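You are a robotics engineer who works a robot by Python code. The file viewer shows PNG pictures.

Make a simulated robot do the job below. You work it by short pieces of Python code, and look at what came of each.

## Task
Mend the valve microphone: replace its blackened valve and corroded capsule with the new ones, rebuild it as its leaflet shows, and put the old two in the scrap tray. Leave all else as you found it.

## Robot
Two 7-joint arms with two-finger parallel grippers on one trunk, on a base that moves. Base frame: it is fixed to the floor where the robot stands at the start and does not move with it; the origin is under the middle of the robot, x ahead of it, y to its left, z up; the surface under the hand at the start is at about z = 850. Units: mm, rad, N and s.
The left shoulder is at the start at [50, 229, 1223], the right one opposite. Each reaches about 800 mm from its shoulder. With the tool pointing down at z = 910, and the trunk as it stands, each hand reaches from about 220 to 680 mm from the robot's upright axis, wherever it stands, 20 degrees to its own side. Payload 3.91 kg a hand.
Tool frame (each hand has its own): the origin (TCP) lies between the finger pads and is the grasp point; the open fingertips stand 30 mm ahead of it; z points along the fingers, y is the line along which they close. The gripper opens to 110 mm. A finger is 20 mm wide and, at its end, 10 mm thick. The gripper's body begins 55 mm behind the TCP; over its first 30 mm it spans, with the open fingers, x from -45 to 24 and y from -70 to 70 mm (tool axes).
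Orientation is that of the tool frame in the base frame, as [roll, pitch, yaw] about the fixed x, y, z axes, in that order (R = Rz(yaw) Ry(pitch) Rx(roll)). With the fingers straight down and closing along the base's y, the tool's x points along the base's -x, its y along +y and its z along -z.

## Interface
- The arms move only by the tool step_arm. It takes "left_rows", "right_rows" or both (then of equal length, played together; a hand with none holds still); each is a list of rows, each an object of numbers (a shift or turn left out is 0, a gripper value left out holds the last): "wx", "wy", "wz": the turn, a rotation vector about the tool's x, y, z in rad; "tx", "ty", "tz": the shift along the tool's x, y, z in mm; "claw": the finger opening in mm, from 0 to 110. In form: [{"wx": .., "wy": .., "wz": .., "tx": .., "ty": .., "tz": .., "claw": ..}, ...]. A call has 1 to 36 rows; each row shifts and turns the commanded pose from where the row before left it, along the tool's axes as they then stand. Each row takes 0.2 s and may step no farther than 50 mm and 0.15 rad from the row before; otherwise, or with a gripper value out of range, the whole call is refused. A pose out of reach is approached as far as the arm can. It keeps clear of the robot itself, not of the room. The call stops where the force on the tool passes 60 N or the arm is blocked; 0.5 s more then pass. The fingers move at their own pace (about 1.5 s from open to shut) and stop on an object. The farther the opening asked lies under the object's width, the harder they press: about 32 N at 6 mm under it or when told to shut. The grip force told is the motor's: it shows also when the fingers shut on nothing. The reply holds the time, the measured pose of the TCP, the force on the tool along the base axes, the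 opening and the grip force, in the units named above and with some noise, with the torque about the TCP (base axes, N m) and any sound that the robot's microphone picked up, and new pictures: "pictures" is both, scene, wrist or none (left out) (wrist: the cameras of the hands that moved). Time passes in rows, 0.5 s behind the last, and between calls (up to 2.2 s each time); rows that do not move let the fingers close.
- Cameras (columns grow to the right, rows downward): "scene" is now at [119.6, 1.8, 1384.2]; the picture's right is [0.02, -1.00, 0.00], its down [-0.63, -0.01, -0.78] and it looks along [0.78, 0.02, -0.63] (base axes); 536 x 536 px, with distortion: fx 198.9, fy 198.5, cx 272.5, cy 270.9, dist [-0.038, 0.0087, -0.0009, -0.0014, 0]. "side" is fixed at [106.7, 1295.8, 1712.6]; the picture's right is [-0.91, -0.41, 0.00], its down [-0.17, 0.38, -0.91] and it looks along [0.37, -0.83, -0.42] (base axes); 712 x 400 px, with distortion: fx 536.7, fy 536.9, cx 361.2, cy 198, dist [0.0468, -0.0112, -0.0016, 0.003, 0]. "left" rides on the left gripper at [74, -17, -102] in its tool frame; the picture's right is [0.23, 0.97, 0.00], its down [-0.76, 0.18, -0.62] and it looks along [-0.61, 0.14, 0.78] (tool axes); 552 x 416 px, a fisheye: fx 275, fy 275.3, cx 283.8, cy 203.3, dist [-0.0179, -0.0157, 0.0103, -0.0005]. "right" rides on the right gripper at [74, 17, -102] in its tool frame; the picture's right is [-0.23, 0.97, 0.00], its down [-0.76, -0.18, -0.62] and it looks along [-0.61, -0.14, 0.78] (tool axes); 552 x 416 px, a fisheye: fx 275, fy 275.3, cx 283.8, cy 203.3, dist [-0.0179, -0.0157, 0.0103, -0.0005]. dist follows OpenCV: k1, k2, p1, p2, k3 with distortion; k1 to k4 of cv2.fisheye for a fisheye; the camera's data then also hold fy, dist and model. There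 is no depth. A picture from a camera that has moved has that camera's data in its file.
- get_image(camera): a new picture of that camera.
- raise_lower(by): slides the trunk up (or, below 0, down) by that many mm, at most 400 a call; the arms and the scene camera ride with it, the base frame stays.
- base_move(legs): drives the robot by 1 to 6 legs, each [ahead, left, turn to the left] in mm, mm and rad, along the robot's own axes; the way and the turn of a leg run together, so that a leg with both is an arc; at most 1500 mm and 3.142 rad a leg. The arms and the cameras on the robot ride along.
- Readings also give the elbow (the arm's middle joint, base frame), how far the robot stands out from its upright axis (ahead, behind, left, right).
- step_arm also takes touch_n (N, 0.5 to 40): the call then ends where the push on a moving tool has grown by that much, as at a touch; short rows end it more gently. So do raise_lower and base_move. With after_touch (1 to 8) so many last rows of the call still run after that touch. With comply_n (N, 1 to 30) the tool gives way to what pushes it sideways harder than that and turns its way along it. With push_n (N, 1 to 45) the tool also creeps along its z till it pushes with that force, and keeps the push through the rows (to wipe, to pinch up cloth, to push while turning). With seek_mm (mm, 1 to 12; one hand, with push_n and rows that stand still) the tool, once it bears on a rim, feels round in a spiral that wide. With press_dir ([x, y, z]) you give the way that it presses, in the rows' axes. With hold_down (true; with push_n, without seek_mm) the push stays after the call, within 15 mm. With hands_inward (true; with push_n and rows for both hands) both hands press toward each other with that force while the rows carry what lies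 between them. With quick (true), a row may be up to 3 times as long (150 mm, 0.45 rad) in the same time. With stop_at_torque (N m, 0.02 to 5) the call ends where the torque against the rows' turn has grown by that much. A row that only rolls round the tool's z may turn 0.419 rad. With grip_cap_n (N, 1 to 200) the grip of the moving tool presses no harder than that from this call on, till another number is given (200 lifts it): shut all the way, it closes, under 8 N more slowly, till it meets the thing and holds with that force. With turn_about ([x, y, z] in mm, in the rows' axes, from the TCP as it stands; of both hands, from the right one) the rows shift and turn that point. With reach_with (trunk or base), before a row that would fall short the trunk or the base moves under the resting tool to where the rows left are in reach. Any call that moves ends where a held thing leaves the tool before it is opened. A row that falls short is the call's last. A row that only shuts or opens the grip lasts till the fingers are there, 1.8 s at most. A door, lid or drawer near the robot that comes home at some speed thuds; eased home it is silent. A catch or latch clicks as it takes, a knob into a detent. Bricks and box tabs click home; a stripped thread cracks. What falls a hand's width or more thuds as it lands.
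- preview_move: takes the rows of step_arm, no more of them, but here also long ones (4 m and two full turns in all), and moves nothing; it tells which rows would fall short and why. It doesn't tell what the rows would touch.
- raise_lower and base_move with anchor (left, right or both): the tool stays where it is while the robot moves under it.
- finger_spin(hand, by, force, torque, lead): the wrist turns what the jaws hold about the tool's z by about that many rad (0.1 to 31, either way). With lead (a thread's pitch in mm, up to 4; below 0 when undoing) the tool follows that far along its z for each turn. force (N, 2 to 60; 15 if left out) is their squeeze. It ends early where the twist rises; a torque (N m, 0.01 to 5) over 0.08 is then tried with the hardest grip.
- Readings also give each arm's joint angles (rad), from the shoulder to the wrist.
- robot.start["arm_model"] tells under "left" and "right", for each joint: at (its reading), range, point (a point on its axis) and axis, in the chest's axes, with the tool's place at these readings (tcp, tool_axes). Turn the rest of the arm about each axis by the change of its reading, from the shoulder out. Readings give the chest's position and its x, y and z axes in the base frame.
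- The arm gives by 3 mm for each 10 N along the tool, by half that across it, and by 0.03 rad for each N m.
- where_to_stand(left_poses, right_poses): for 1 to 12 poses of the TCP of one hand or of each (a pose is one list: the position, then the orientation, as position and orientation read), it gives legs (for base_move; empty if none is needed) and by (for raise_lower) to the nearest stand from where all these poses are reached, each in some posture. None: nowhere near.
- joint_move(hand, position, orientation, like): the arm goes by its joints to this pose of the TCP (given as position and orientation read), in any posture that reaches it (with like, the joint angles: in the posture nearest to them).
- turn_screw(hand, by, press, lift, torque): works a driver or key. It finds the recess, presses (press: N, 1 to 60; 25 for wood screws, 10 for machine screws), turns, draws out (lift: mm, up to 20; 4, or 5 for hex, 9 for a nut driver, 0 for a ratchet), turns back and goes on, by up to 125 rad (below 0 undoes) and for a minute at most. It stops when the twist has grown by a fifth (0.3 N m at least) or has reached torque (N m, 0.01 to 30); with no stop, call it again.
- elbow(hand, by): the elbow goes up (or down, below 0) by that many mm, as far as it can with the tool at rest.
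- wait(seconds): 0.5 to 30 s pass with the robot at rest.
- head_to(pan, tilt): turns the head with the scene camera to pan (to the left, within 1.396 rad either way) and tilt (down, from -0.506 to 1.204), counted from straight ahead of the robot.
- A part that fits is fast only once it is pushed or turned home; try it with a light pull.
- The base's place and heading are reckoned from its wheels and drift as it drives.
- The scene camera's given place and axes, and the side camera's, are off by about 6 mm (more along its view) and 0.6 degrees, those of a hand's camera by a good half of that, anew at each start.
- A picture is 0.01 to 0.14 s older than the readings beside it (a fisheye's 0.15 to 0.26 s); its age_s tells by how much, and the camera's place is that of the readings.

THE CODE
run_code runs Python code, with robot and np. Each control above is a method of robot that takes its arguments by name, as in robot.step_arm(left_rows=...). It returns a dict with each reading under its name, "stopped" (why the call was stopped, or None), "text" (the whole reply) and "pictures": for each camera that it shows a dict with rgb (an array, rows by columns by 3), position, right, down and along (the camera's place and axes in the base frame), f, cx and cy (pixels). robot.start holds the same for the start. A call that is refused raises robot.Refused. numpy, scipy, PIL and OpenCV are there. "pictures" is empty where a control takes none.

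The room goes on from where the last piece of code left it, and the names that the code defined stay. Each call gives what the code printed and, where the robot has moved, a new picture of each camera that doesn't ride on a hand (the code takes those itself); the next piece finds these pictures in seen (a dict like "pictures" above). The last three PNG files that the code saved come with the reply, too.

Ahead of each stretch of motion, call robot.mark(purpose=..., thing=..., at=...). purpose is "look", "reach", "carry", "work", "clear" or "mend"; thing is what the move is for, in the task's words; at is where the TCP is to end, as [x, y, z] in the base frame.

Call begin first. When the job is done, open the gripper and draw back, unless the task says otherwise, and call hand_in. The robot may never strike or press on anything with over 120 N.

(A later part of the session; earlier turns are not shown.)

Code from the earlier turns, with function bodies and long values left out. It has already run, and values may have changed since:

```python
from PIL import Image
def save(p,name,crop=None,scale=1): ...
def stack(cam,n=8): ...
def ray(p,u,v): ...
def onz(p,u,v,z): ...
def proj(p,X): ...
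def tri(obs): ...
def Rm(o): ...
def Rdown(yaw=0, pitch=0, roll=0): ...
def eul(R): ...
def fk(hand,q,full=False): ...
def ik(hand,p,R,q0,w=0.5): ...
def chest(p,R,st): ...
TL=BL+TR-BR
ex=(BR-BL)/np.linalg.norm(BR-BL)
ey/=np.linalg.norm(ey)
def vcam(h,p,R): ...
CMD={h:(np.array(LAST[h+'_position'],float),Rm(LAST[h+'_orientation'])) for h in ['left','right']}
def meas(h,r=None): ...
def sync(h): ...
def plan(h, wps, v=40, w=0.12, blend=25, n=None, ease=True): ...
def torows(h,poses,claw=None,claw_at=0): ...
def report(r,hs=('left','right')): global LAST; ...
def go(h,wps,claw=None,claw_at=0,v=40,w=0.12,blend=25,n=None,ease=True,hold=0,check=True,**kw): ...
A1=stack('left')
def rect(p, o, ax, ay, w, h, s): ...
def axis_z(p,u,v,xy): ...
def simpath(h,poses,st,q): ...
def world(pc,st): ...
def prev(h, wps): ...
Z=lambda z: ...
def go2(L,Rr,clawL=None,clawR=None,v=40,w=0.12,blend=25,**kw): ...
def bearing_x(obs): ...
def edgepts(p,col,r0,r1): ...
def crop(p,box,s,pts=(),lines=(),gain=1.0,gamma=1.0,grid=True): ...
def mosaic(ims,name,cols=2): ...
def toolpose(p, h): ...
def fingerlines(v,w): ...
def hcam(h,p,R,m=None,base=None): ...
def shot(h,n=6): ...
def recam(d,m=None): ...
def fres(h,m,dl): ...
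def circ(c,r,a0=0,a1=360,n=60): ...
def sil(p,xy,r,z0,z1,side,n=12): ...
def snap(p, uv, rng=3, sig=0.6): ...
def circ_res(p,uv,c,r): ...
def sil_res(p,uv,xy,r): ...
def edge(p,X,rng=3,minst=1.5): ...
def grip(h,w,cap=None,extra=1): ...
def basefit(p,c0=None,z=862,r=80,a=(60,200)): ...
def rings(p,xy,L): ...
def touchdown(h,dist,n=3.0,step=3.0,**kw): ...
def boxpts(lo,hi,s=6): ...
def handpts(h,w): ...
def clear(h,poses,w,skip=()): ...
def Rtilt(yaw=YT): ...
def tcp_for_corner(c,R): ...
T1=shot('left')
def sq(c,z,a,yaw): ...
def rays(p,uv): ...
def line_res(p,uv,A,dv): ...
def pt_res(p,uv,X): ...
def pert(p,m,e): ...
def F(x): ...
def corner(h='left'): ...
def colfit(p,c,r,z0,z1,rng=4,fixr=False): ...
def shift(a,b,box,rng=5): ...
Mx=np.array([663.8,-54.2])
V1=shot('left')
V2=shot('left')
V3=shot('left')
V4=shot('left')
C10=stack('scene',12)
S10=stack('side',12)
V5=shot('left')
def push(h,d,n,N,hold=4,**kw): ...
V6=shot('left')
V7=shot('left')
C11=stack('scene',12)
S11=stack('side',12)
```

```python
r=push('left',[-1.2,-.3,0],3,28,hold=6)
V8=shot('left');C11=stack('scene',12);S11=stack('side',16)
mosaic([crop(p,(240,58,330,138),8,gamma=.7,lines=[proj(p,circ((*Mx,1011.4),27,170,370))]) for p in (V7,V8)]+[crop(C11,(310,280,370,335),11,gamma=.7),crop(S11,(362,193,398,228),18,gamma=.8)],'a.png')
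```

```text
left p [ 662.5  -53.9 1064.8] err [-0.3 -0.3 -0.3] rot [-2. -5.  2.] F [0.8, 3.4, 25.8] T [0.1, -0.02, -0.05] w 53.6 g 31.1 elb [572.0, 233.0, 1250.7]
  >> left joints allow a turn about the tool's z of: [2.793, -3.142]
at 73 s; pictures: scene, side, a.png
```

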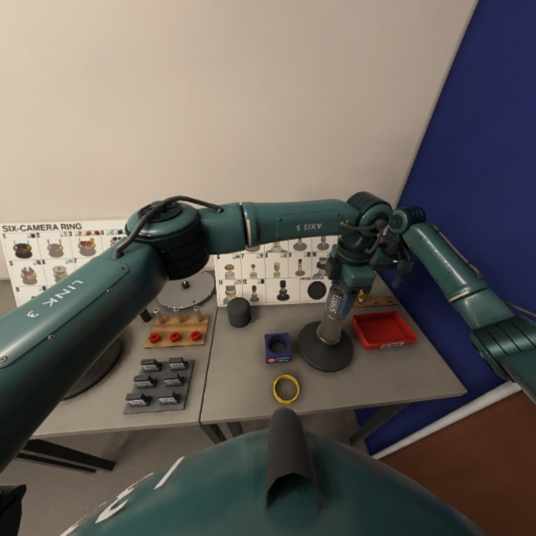

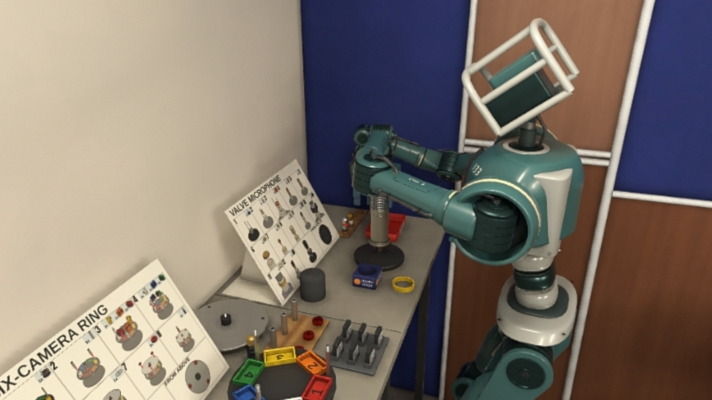

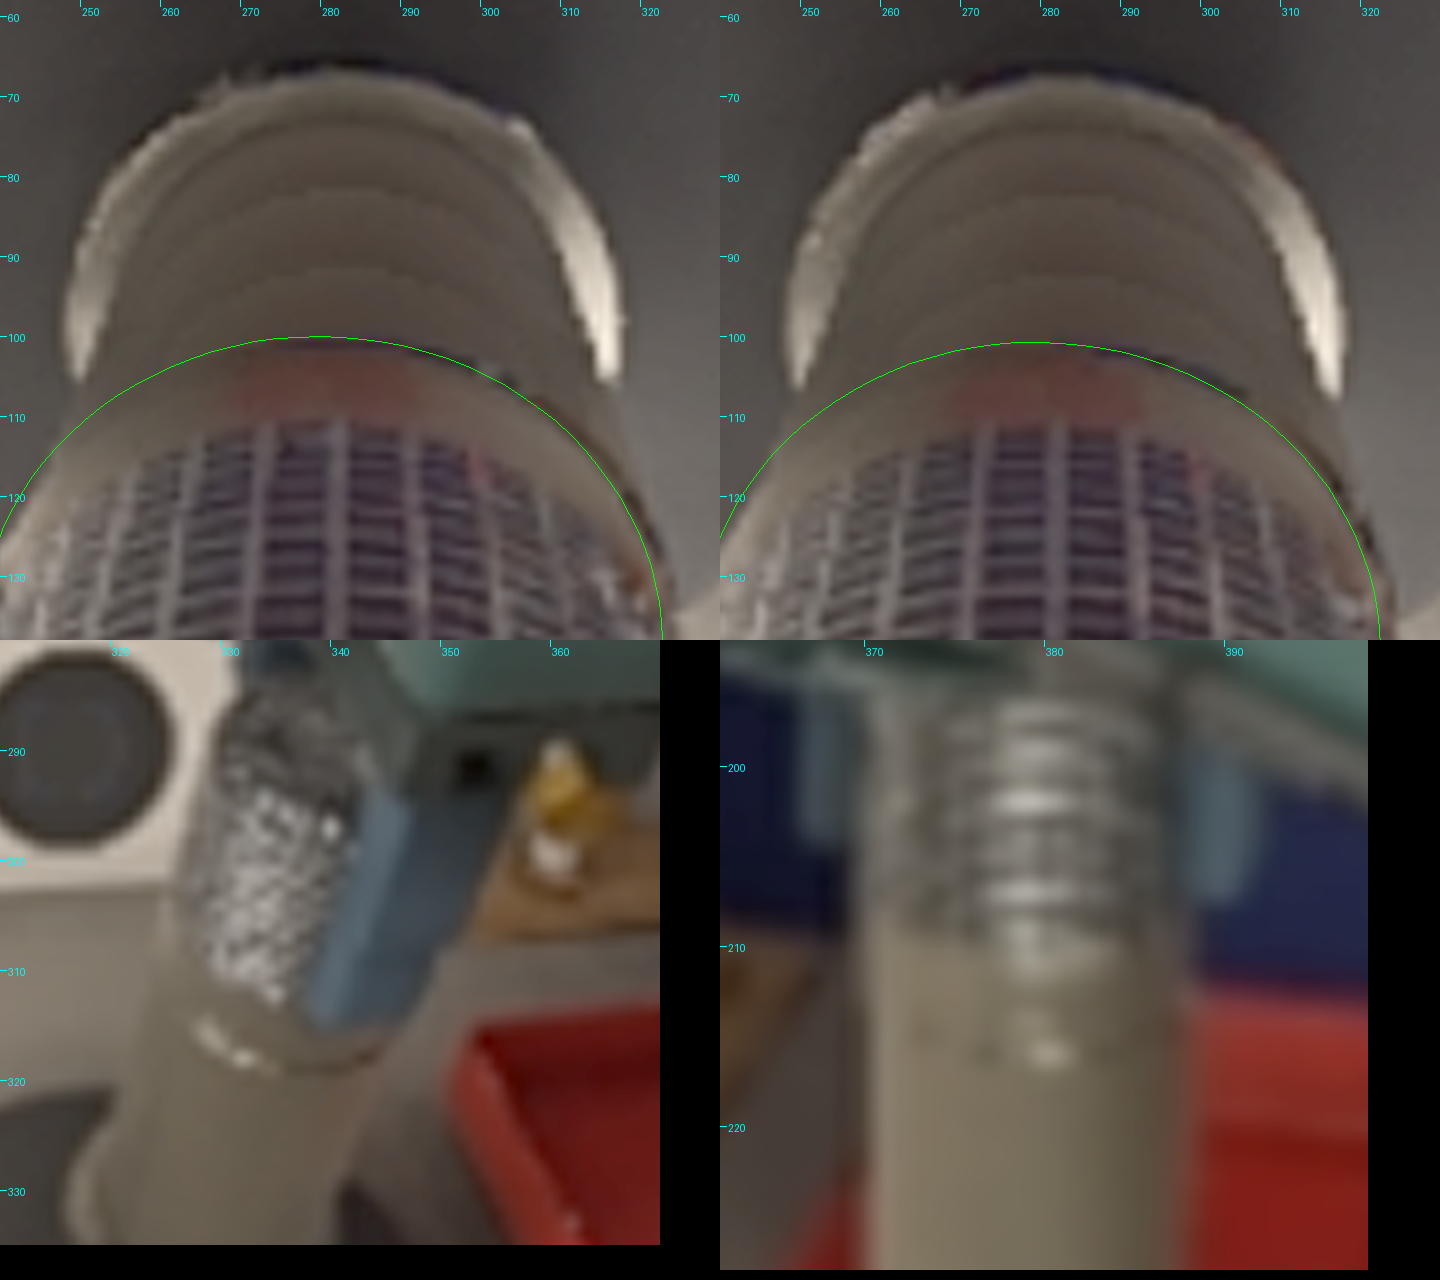

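```python
r=robot.wait(seconds=0.5);report(r,['left'])
```

```text
left p [ 662.5  -53.9 1064.8] err [0. 0. 0.] rot [0. 0. 0.] F [1.5, 2.8, 25.4] T [0.1, 0.0, -0.04] w 53.6 g 30.7 elb [572.0, 233.0, 1250.7]
at 73 s; pictures: scene, side
```

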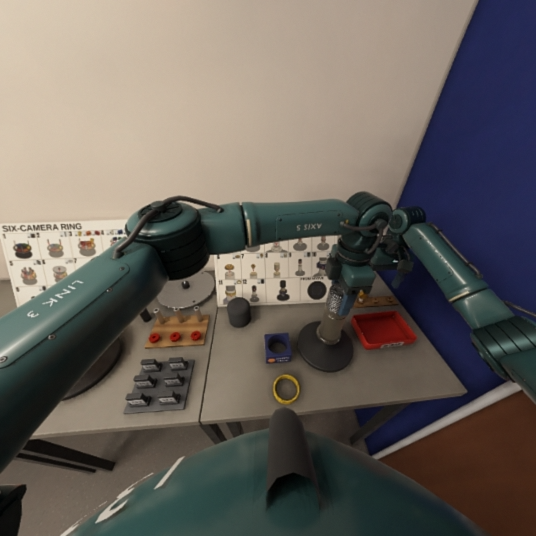

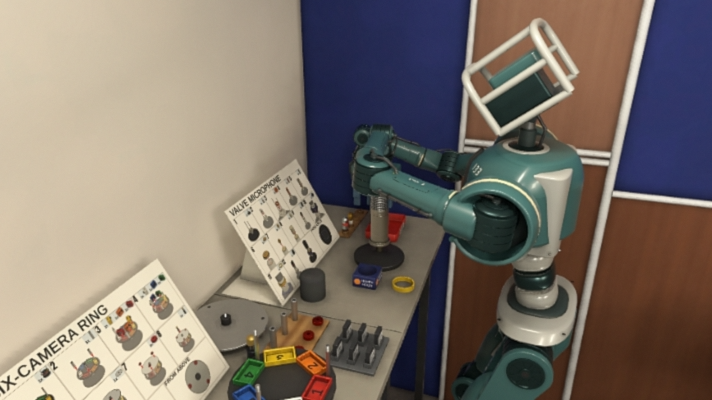

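```python
def dz(h,d,n=3,hold=2,dxy=(0,0),**kw):
    c=CMD[h][0].copy();return go(h,[(c+[dxy[0],dxy[1],d],None)],n=n,ease=False,hold=hold,check=False,**kw)
robot.mark(purpose='work',thing='grille',at=[662.5,-54,1068])
r=dz('left',10.3,n=4)
V9=shot('left');C11=stack('scene',12);S11=stack('side',16)
mosaic([crop(p,(240,58,330,138),8,gamma=.7,lines=[proj(p,circ((*Mx,1011.4),27,170,370))]) for p in (V8,V9)]+[crop(C11,(310,280,370,335),11,gamma=.7),crop(S11,(362,193,398,228),18,gamma=.8)],'a.png')
```

```text
left p [ 662.4  -53.9 1064.8] err [ -0.1   0.  -10.3] rot [ 0. -1. -2.] F [3.6, -0.5, 7.3] T [-0.04, -0.17, 0.01] w 53.6 g 31.5 elb [570.1, 231.2, 1250.4]
  >> left joints allow a turn about the tool's z of: [2.793, -3.142]
at 74 s; pictures: scene, side, a.png
```

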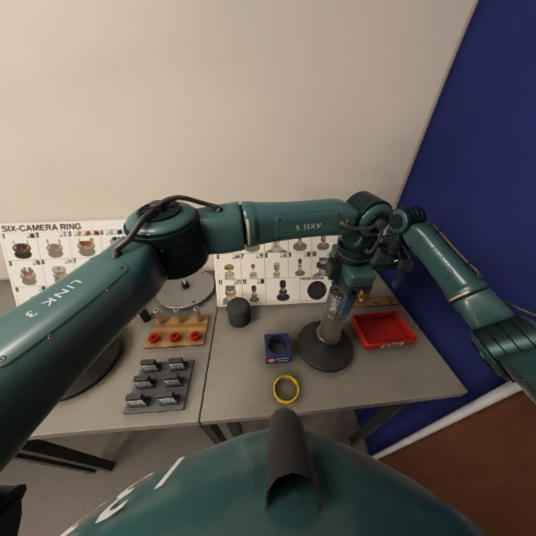

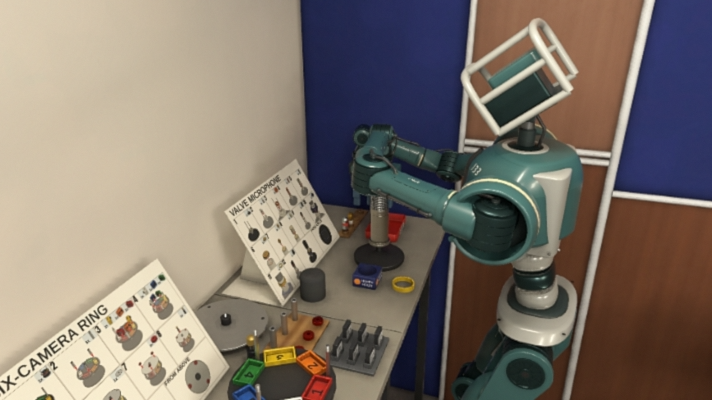

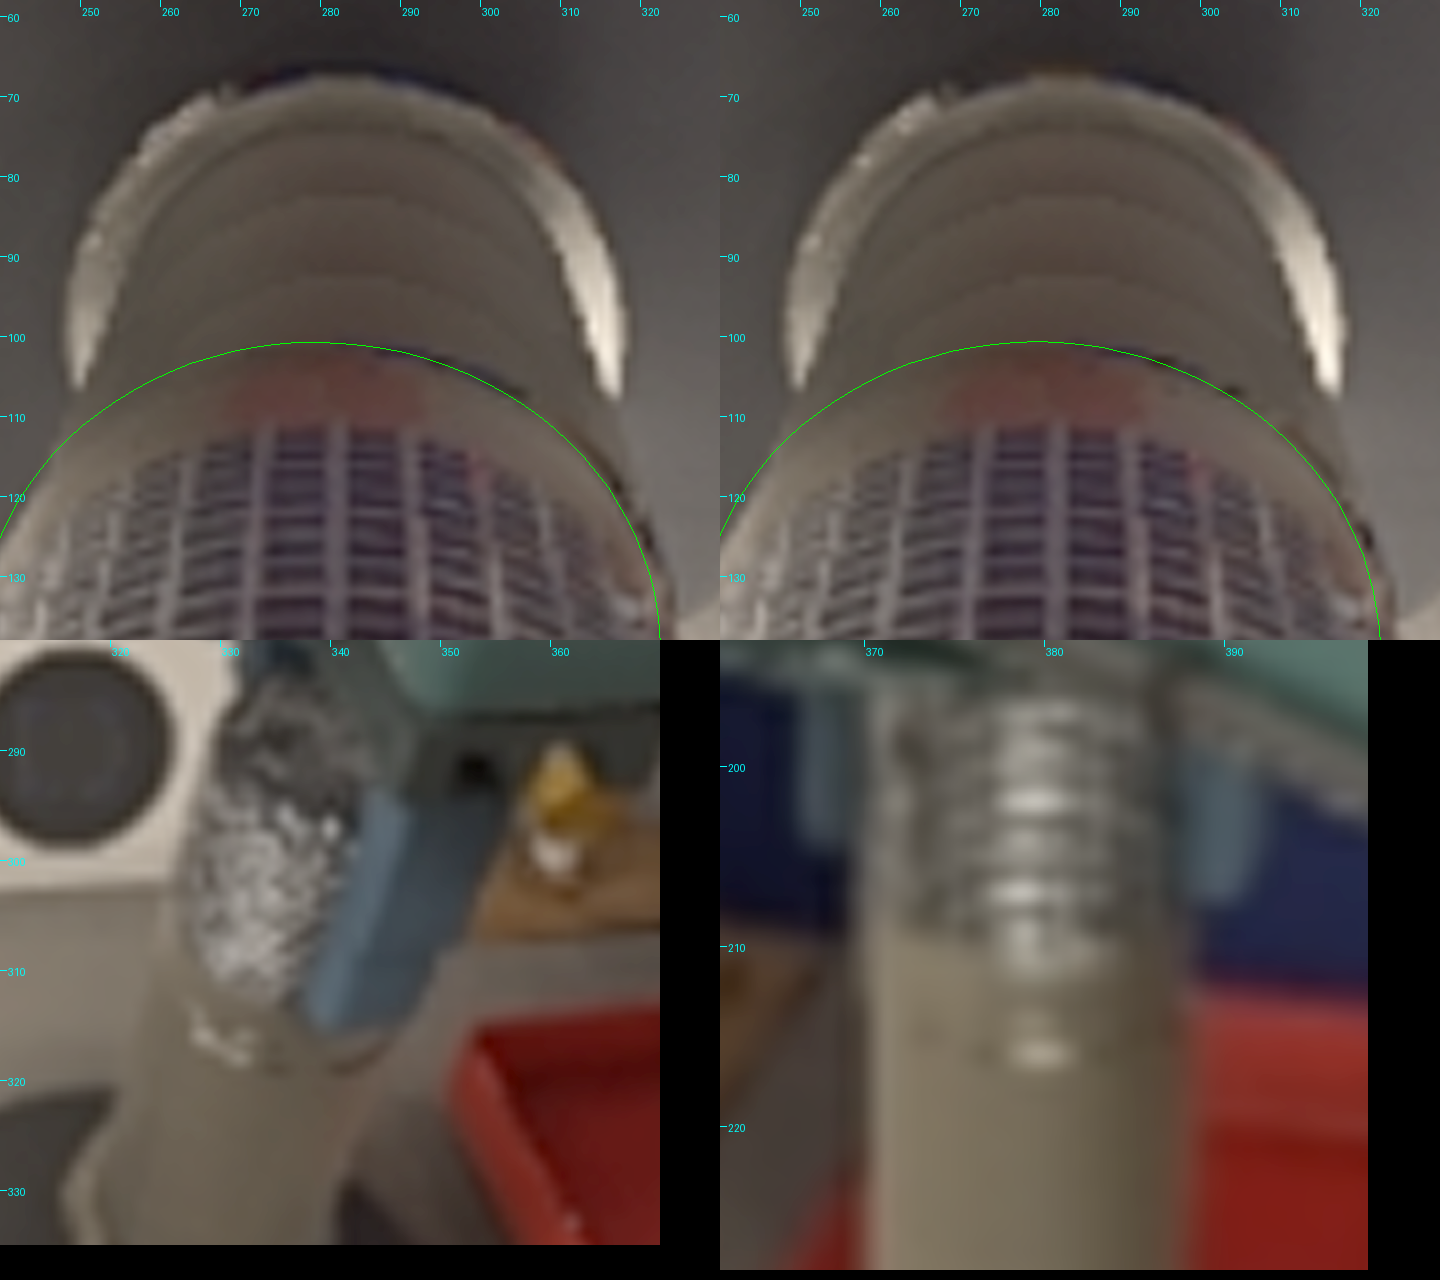

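```python
r=dz('left',7,n=4,dxy=(.3,0))
V10=shot('left');C11=stack('scene',12);S11=stack('side',16)
mosaic([crop(p,(240,58,330,138),8,gamma=.7,lines=[proj(p,circ((*Mx,1011.4),27,170,370))]) for p in (V9,V10)]+[crop(C11,(310,280,370,335),11,gamma=.7),crop(S11,(362,193,398,228),18,gamma=.8)],'a.png')
```

```text
left p [ 663.2  -55.  1069.6] err [  0.4  -1.1 -12.5] rot [ 5. 11. -3.] F [0.7, -0.2, -2.2] T [0.02, -0.04, -0.01] w 53.6 g 31.3 elb [571.2, 231.9, 1255.2]
  >> left joints allow a turn about the tool's z of: [2.793, -3.142]
at 76 s; pictures: scene, side, a.png
```

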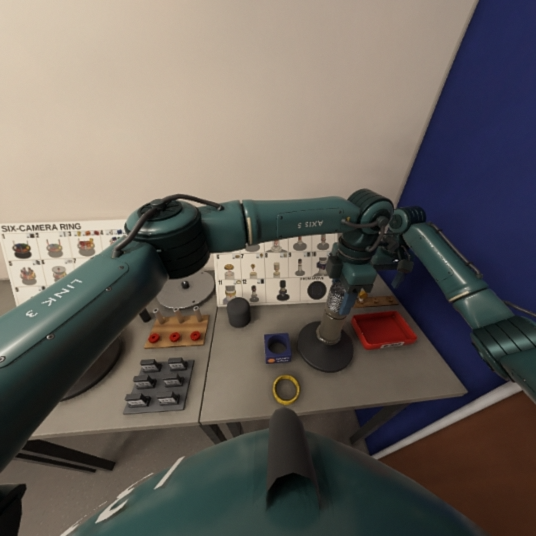

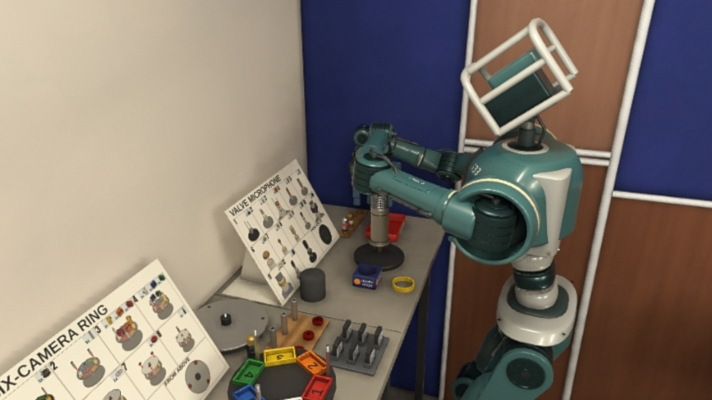

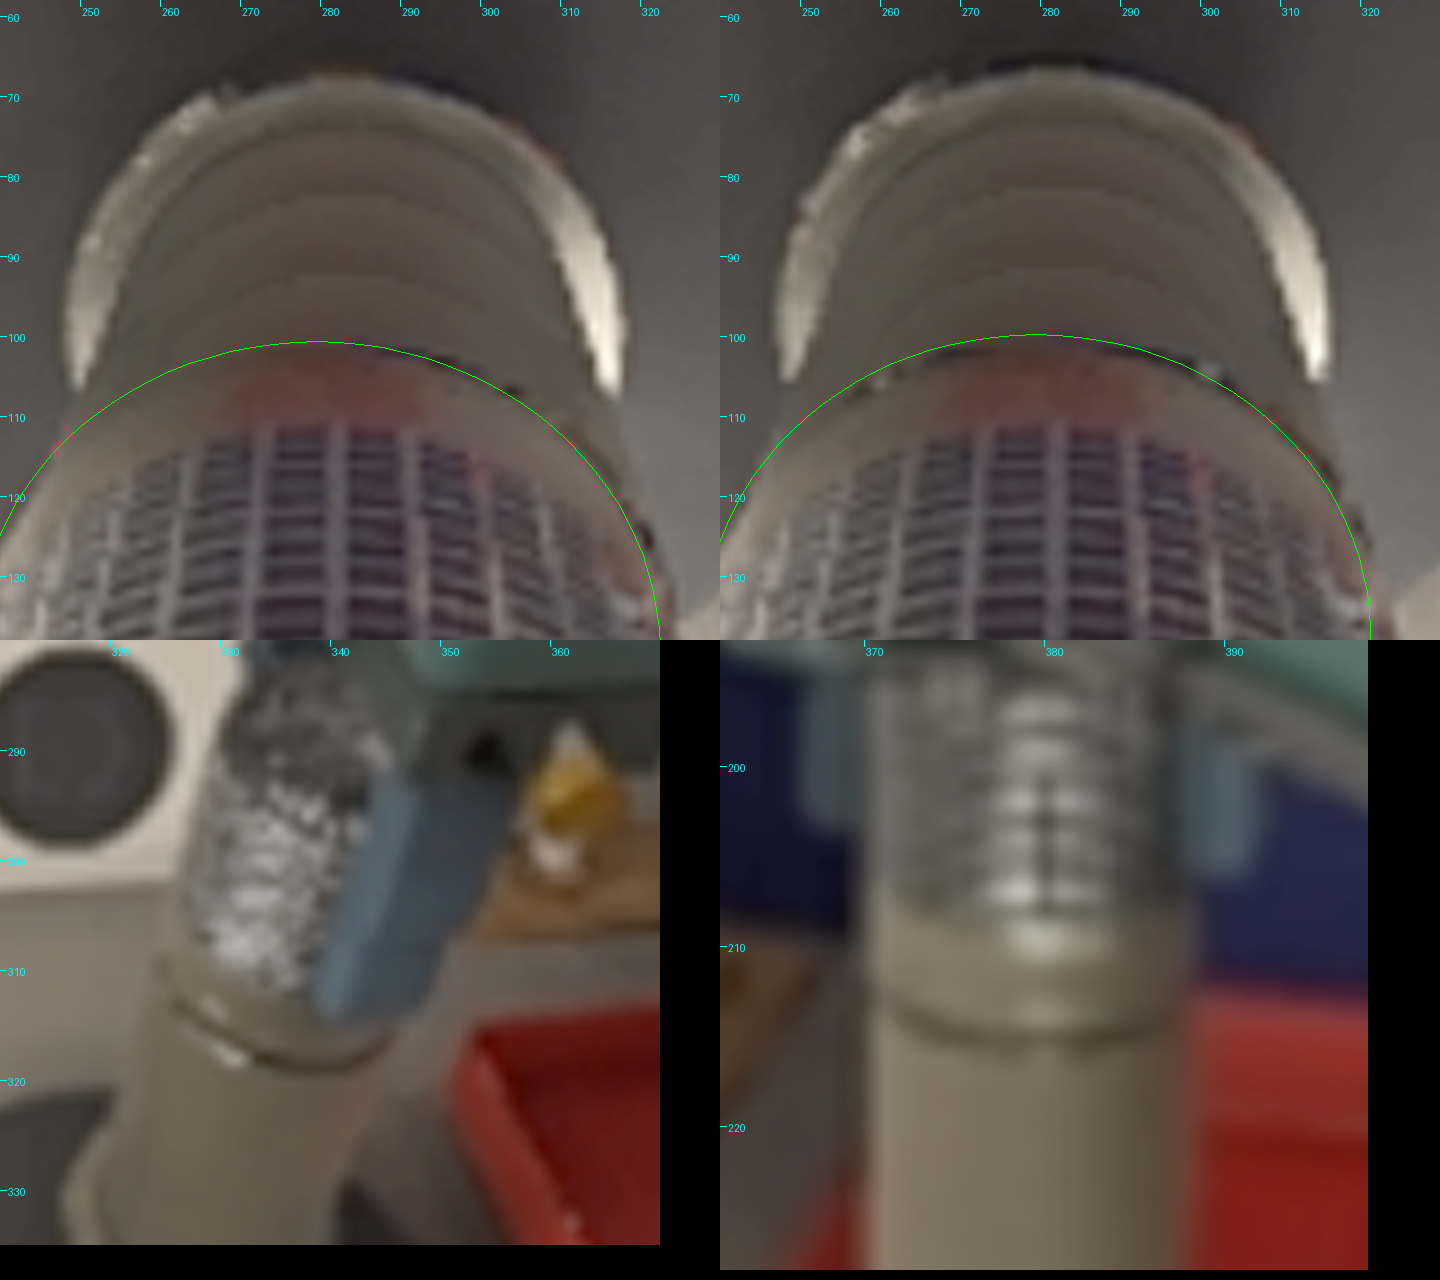

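```python
def panel(p,x,y,w,h,s=16,con=True):
    a=rect(p,TL-ex*15+ex*x-ey*y,ex,-ey,w,h,s).astype(float)
    if con: a=255*np.clip((a-60)/(250-60),0,1)**1.6
    return Image.fromarray(a.astype('uint8'))
mosaic([panel(A1,50,140,46,60),panel(A1,128,140,46,60),panel(A1,208,40,46,72,13),panel(A1,48,42,46,55)],'a.png')
mosaic([crop(S10,(365,203,395,221),26,gamma=.6),crop(C10,(320,302,350,322),26,gamma=.55),crop(V4,(245,85,330,140),9,gamma=.55),crop(recam(T1),(250,60,345,115),8,gamma=1.3)],'b.png')
```

```text
at 76 s; pictures: a.png, b.png
```

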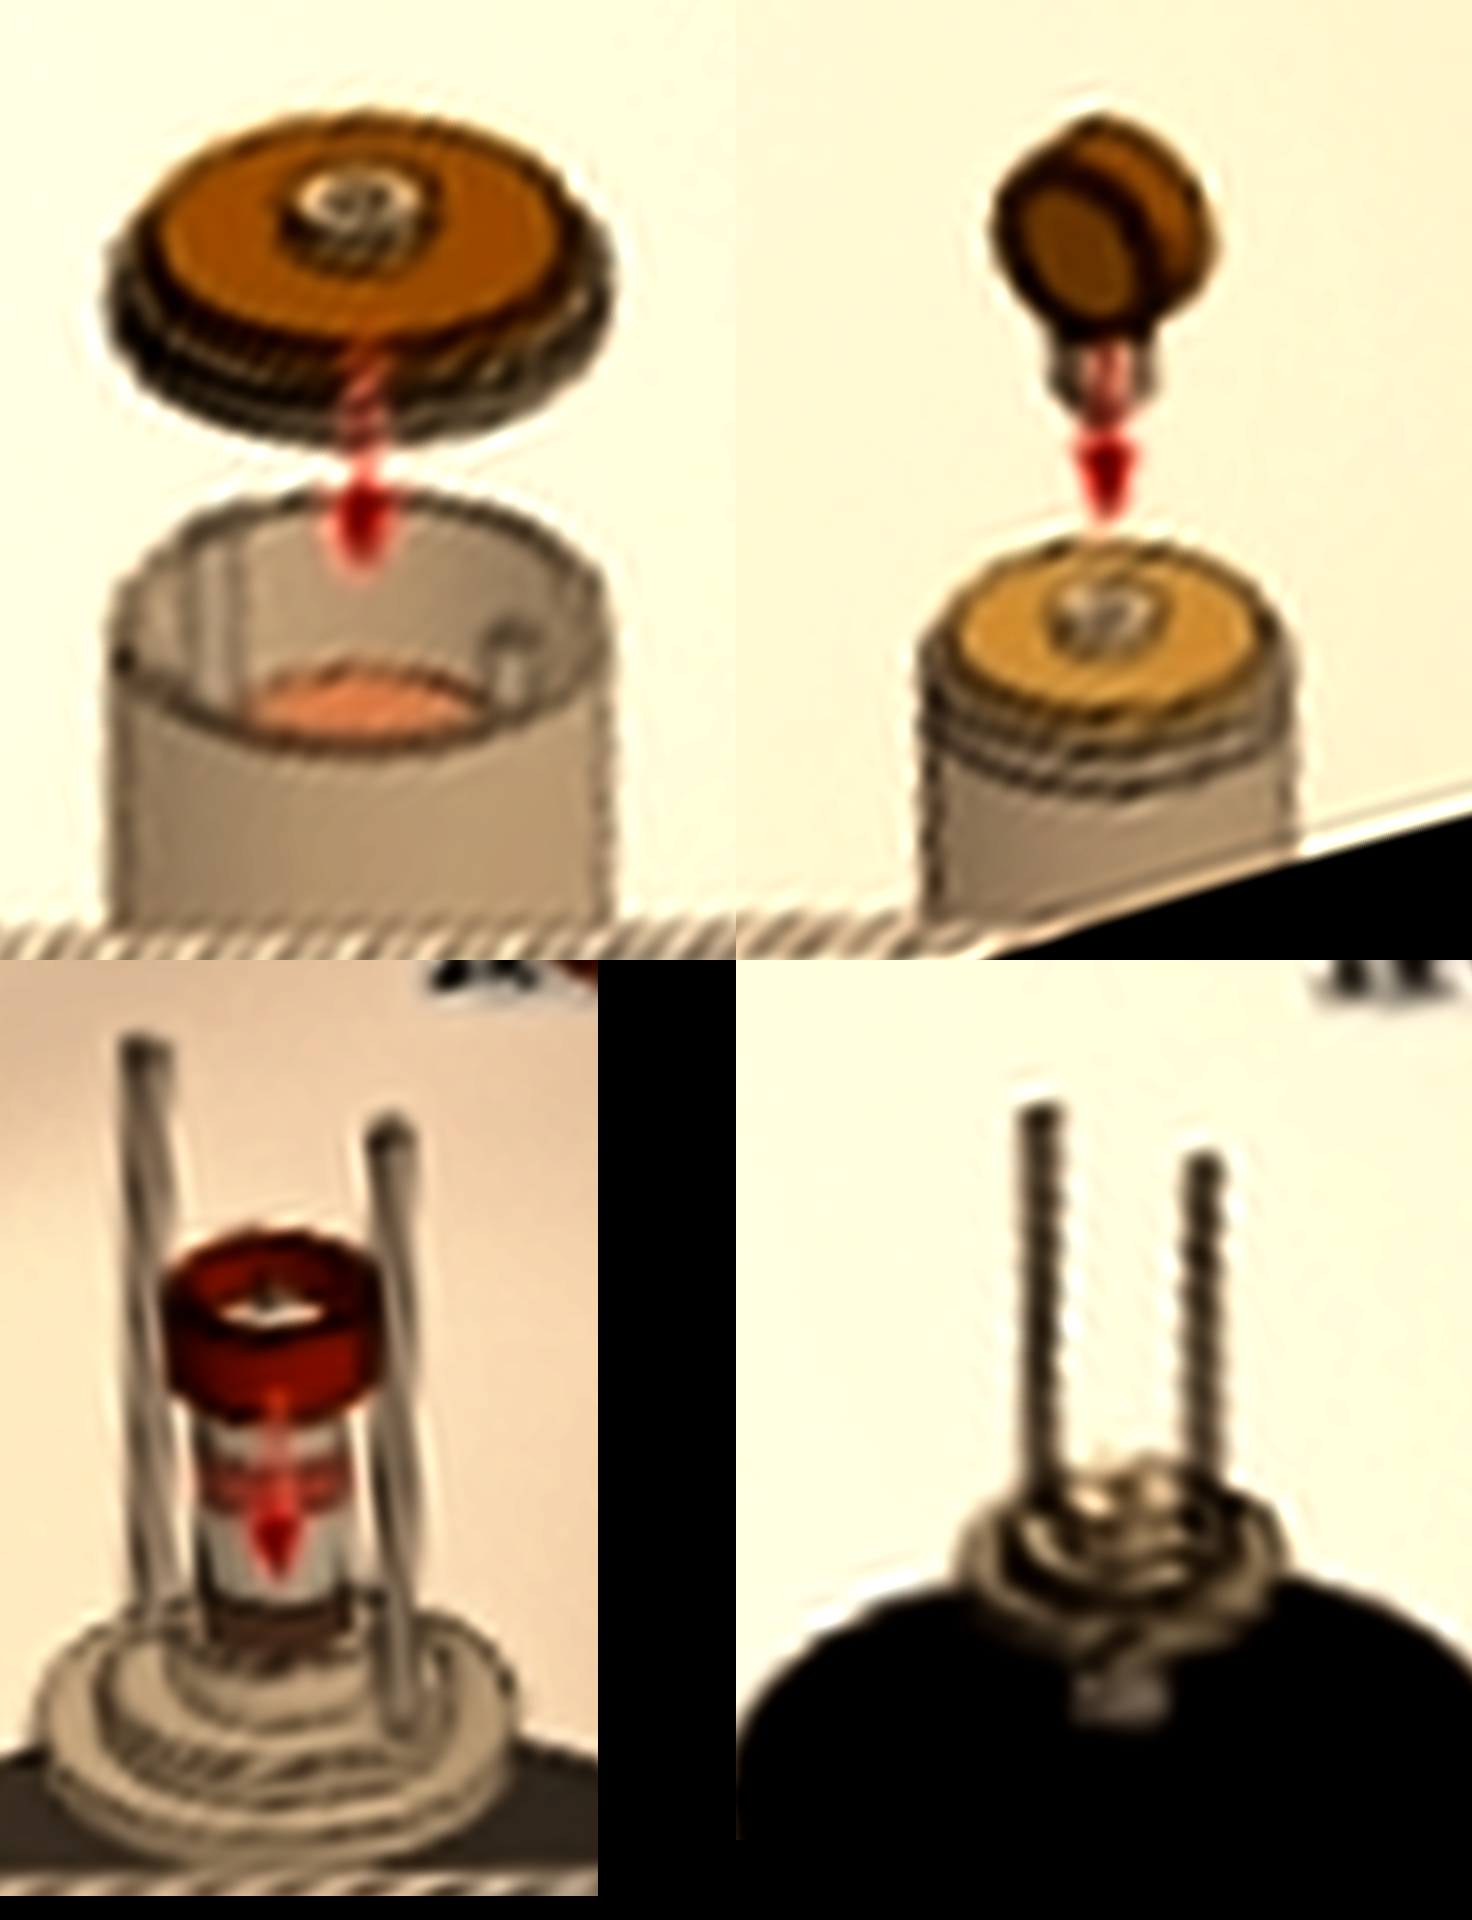

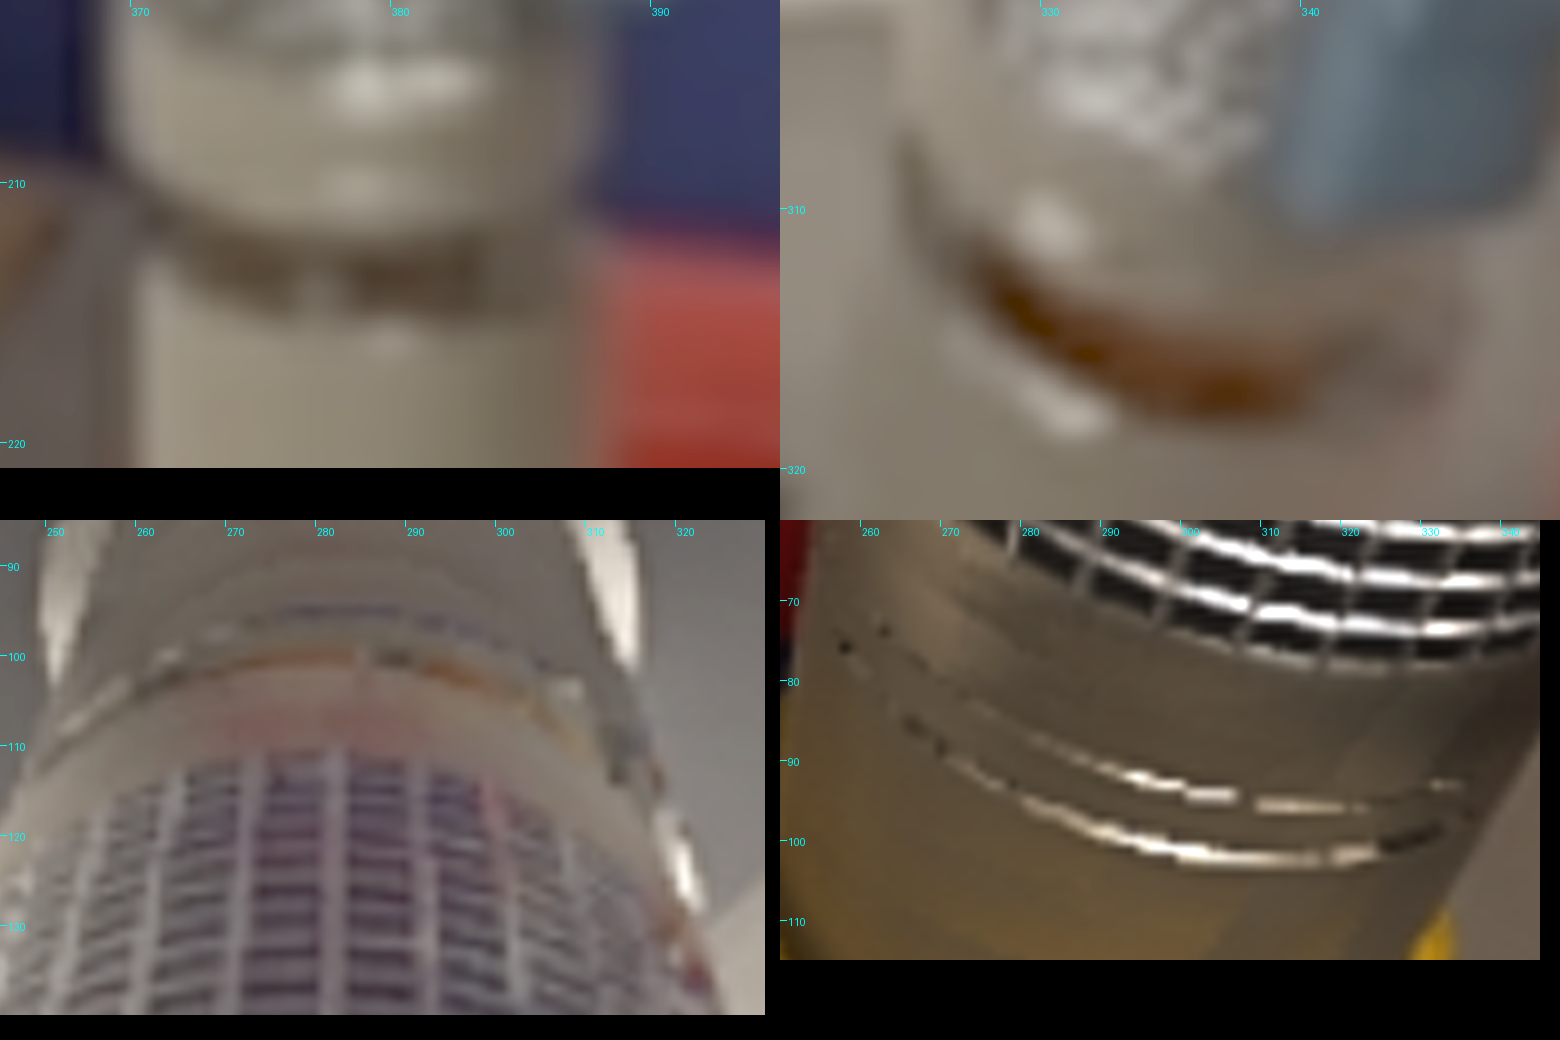

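```python
sync('left')
robot.mark(purpose='mend',thing='deck',at=[663,-55,1065])
r=push('left',[0,0,0],0,15,hold=7)
V11=shot('left');C11=stack('scene',12);S11=stack('side',16)
mosaic([crop(p,(240,58,330,138),8,gamma=.7,lines=[proj(p,circ((*Mx,1011.4),27,170,370))]) for p in (V9,V11)]+[crop(C11,(310,280,370,335),11,gamma=.7),crop(S11,(362,193,398,228),18,gamma=.8)],'a.png')
```

```text
left p [ 662.8  -54.7 1065.6] err [-0.4  0.3 -4. ] rot [-6. -4. -1.] F [0.5, 1.4, 13.9] T [0.08, 0.0, -0.01] w 53.6 g 31.1 elb [570.5, 231.2, 1254.8]
  >> left joints allow a turn about the tool's z of: [2.793, -3.142]
at 77 s; pictures: scene, side, a.png
```

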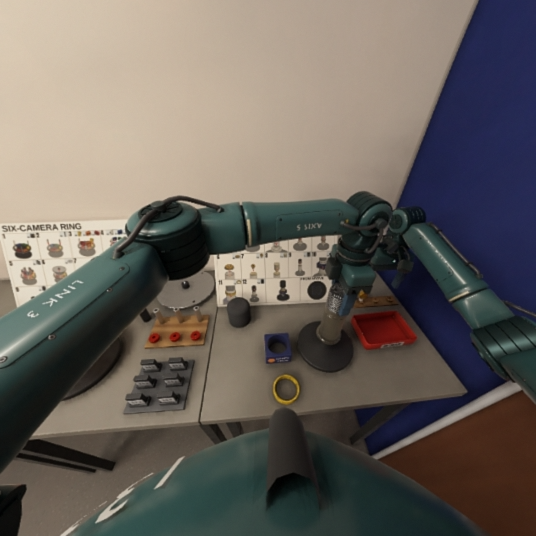

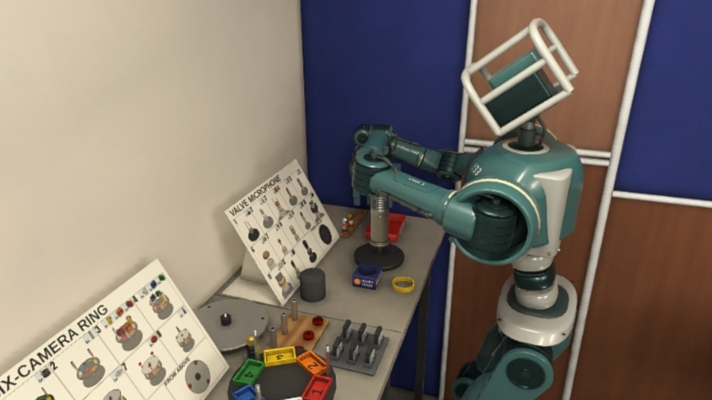

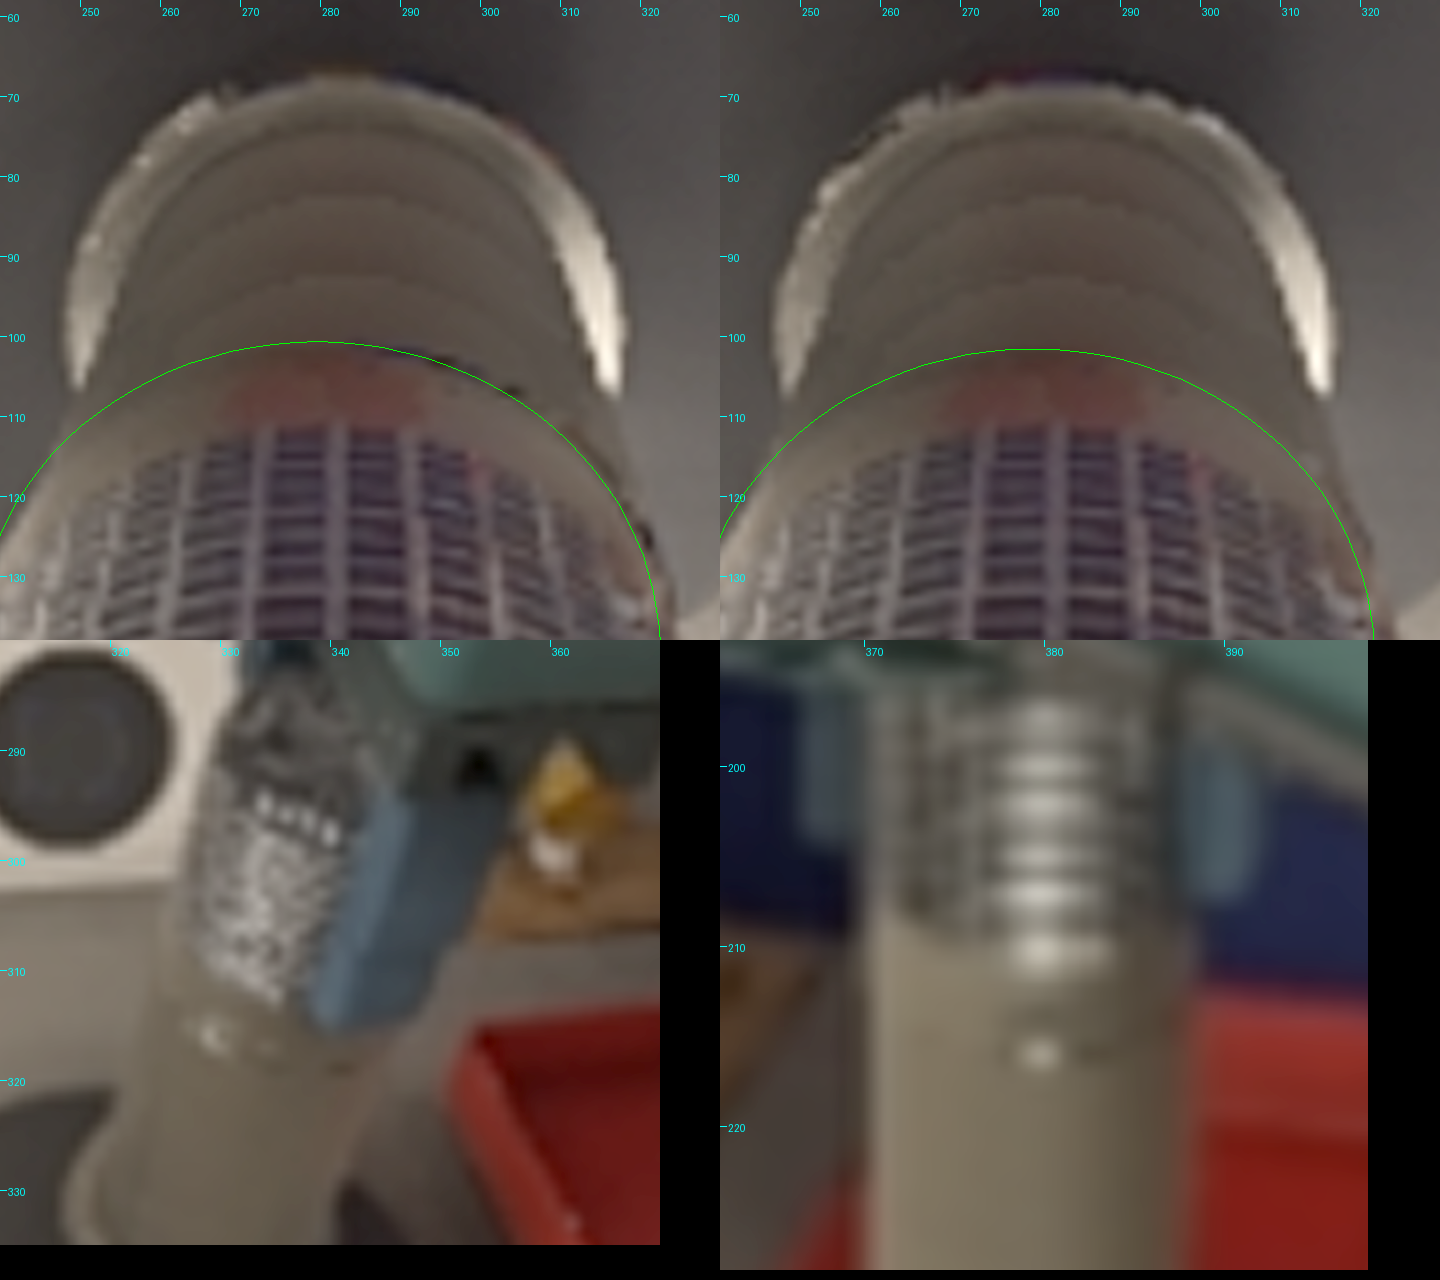

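```python
r=push('left',[0,0,0],0,32,hold=6)
Fz=r['left_wrist_force'][2]
r=dz('left',Fz*0.53+3.0,n=6)
V12=shot('left');C11=stack('scene',12);S11=stack('side',16)
mosaic([crop(p,(240,58,330,138),8,gamma=.7,lines=[proj(p,circ((*Mx,1011.4),27,170,370))]) for p in (V11,V12)]+[crop(C11,(310,280,370,335),11,gamma=.7),crop(S11,(362,193,398,228),18,gamma=.8)],'a.png')
```

```text
left p [ 663.8  -53.2 1058.9] err [ 1.   1.5 -6.7] rot [ 1. -5.  1.] F [0.0, 2.8, 23.6] T [0.02, -0.01, 0.0] w 53.6 g 31.9 elb [569.9, 232.8, 1247.2]
  >> left joints allow a turn about the tool's z of: [2.793, -3.142]
left p [ 663.5  -54.9 1062.9] err [ -0.3   -1.7  -11.51] rot [ 3.  9. -0.] F [-0.2, 0.1, -0.9] T [-0.01, 0.03, 0.0] w 53.6 g 31.1 elb [572.2, 231.0, 1253.6]
  >> left joints allow a turn about the tool's z of: [2.793, -3.142]
at 81 s; pictures: scene, side, a.png
```

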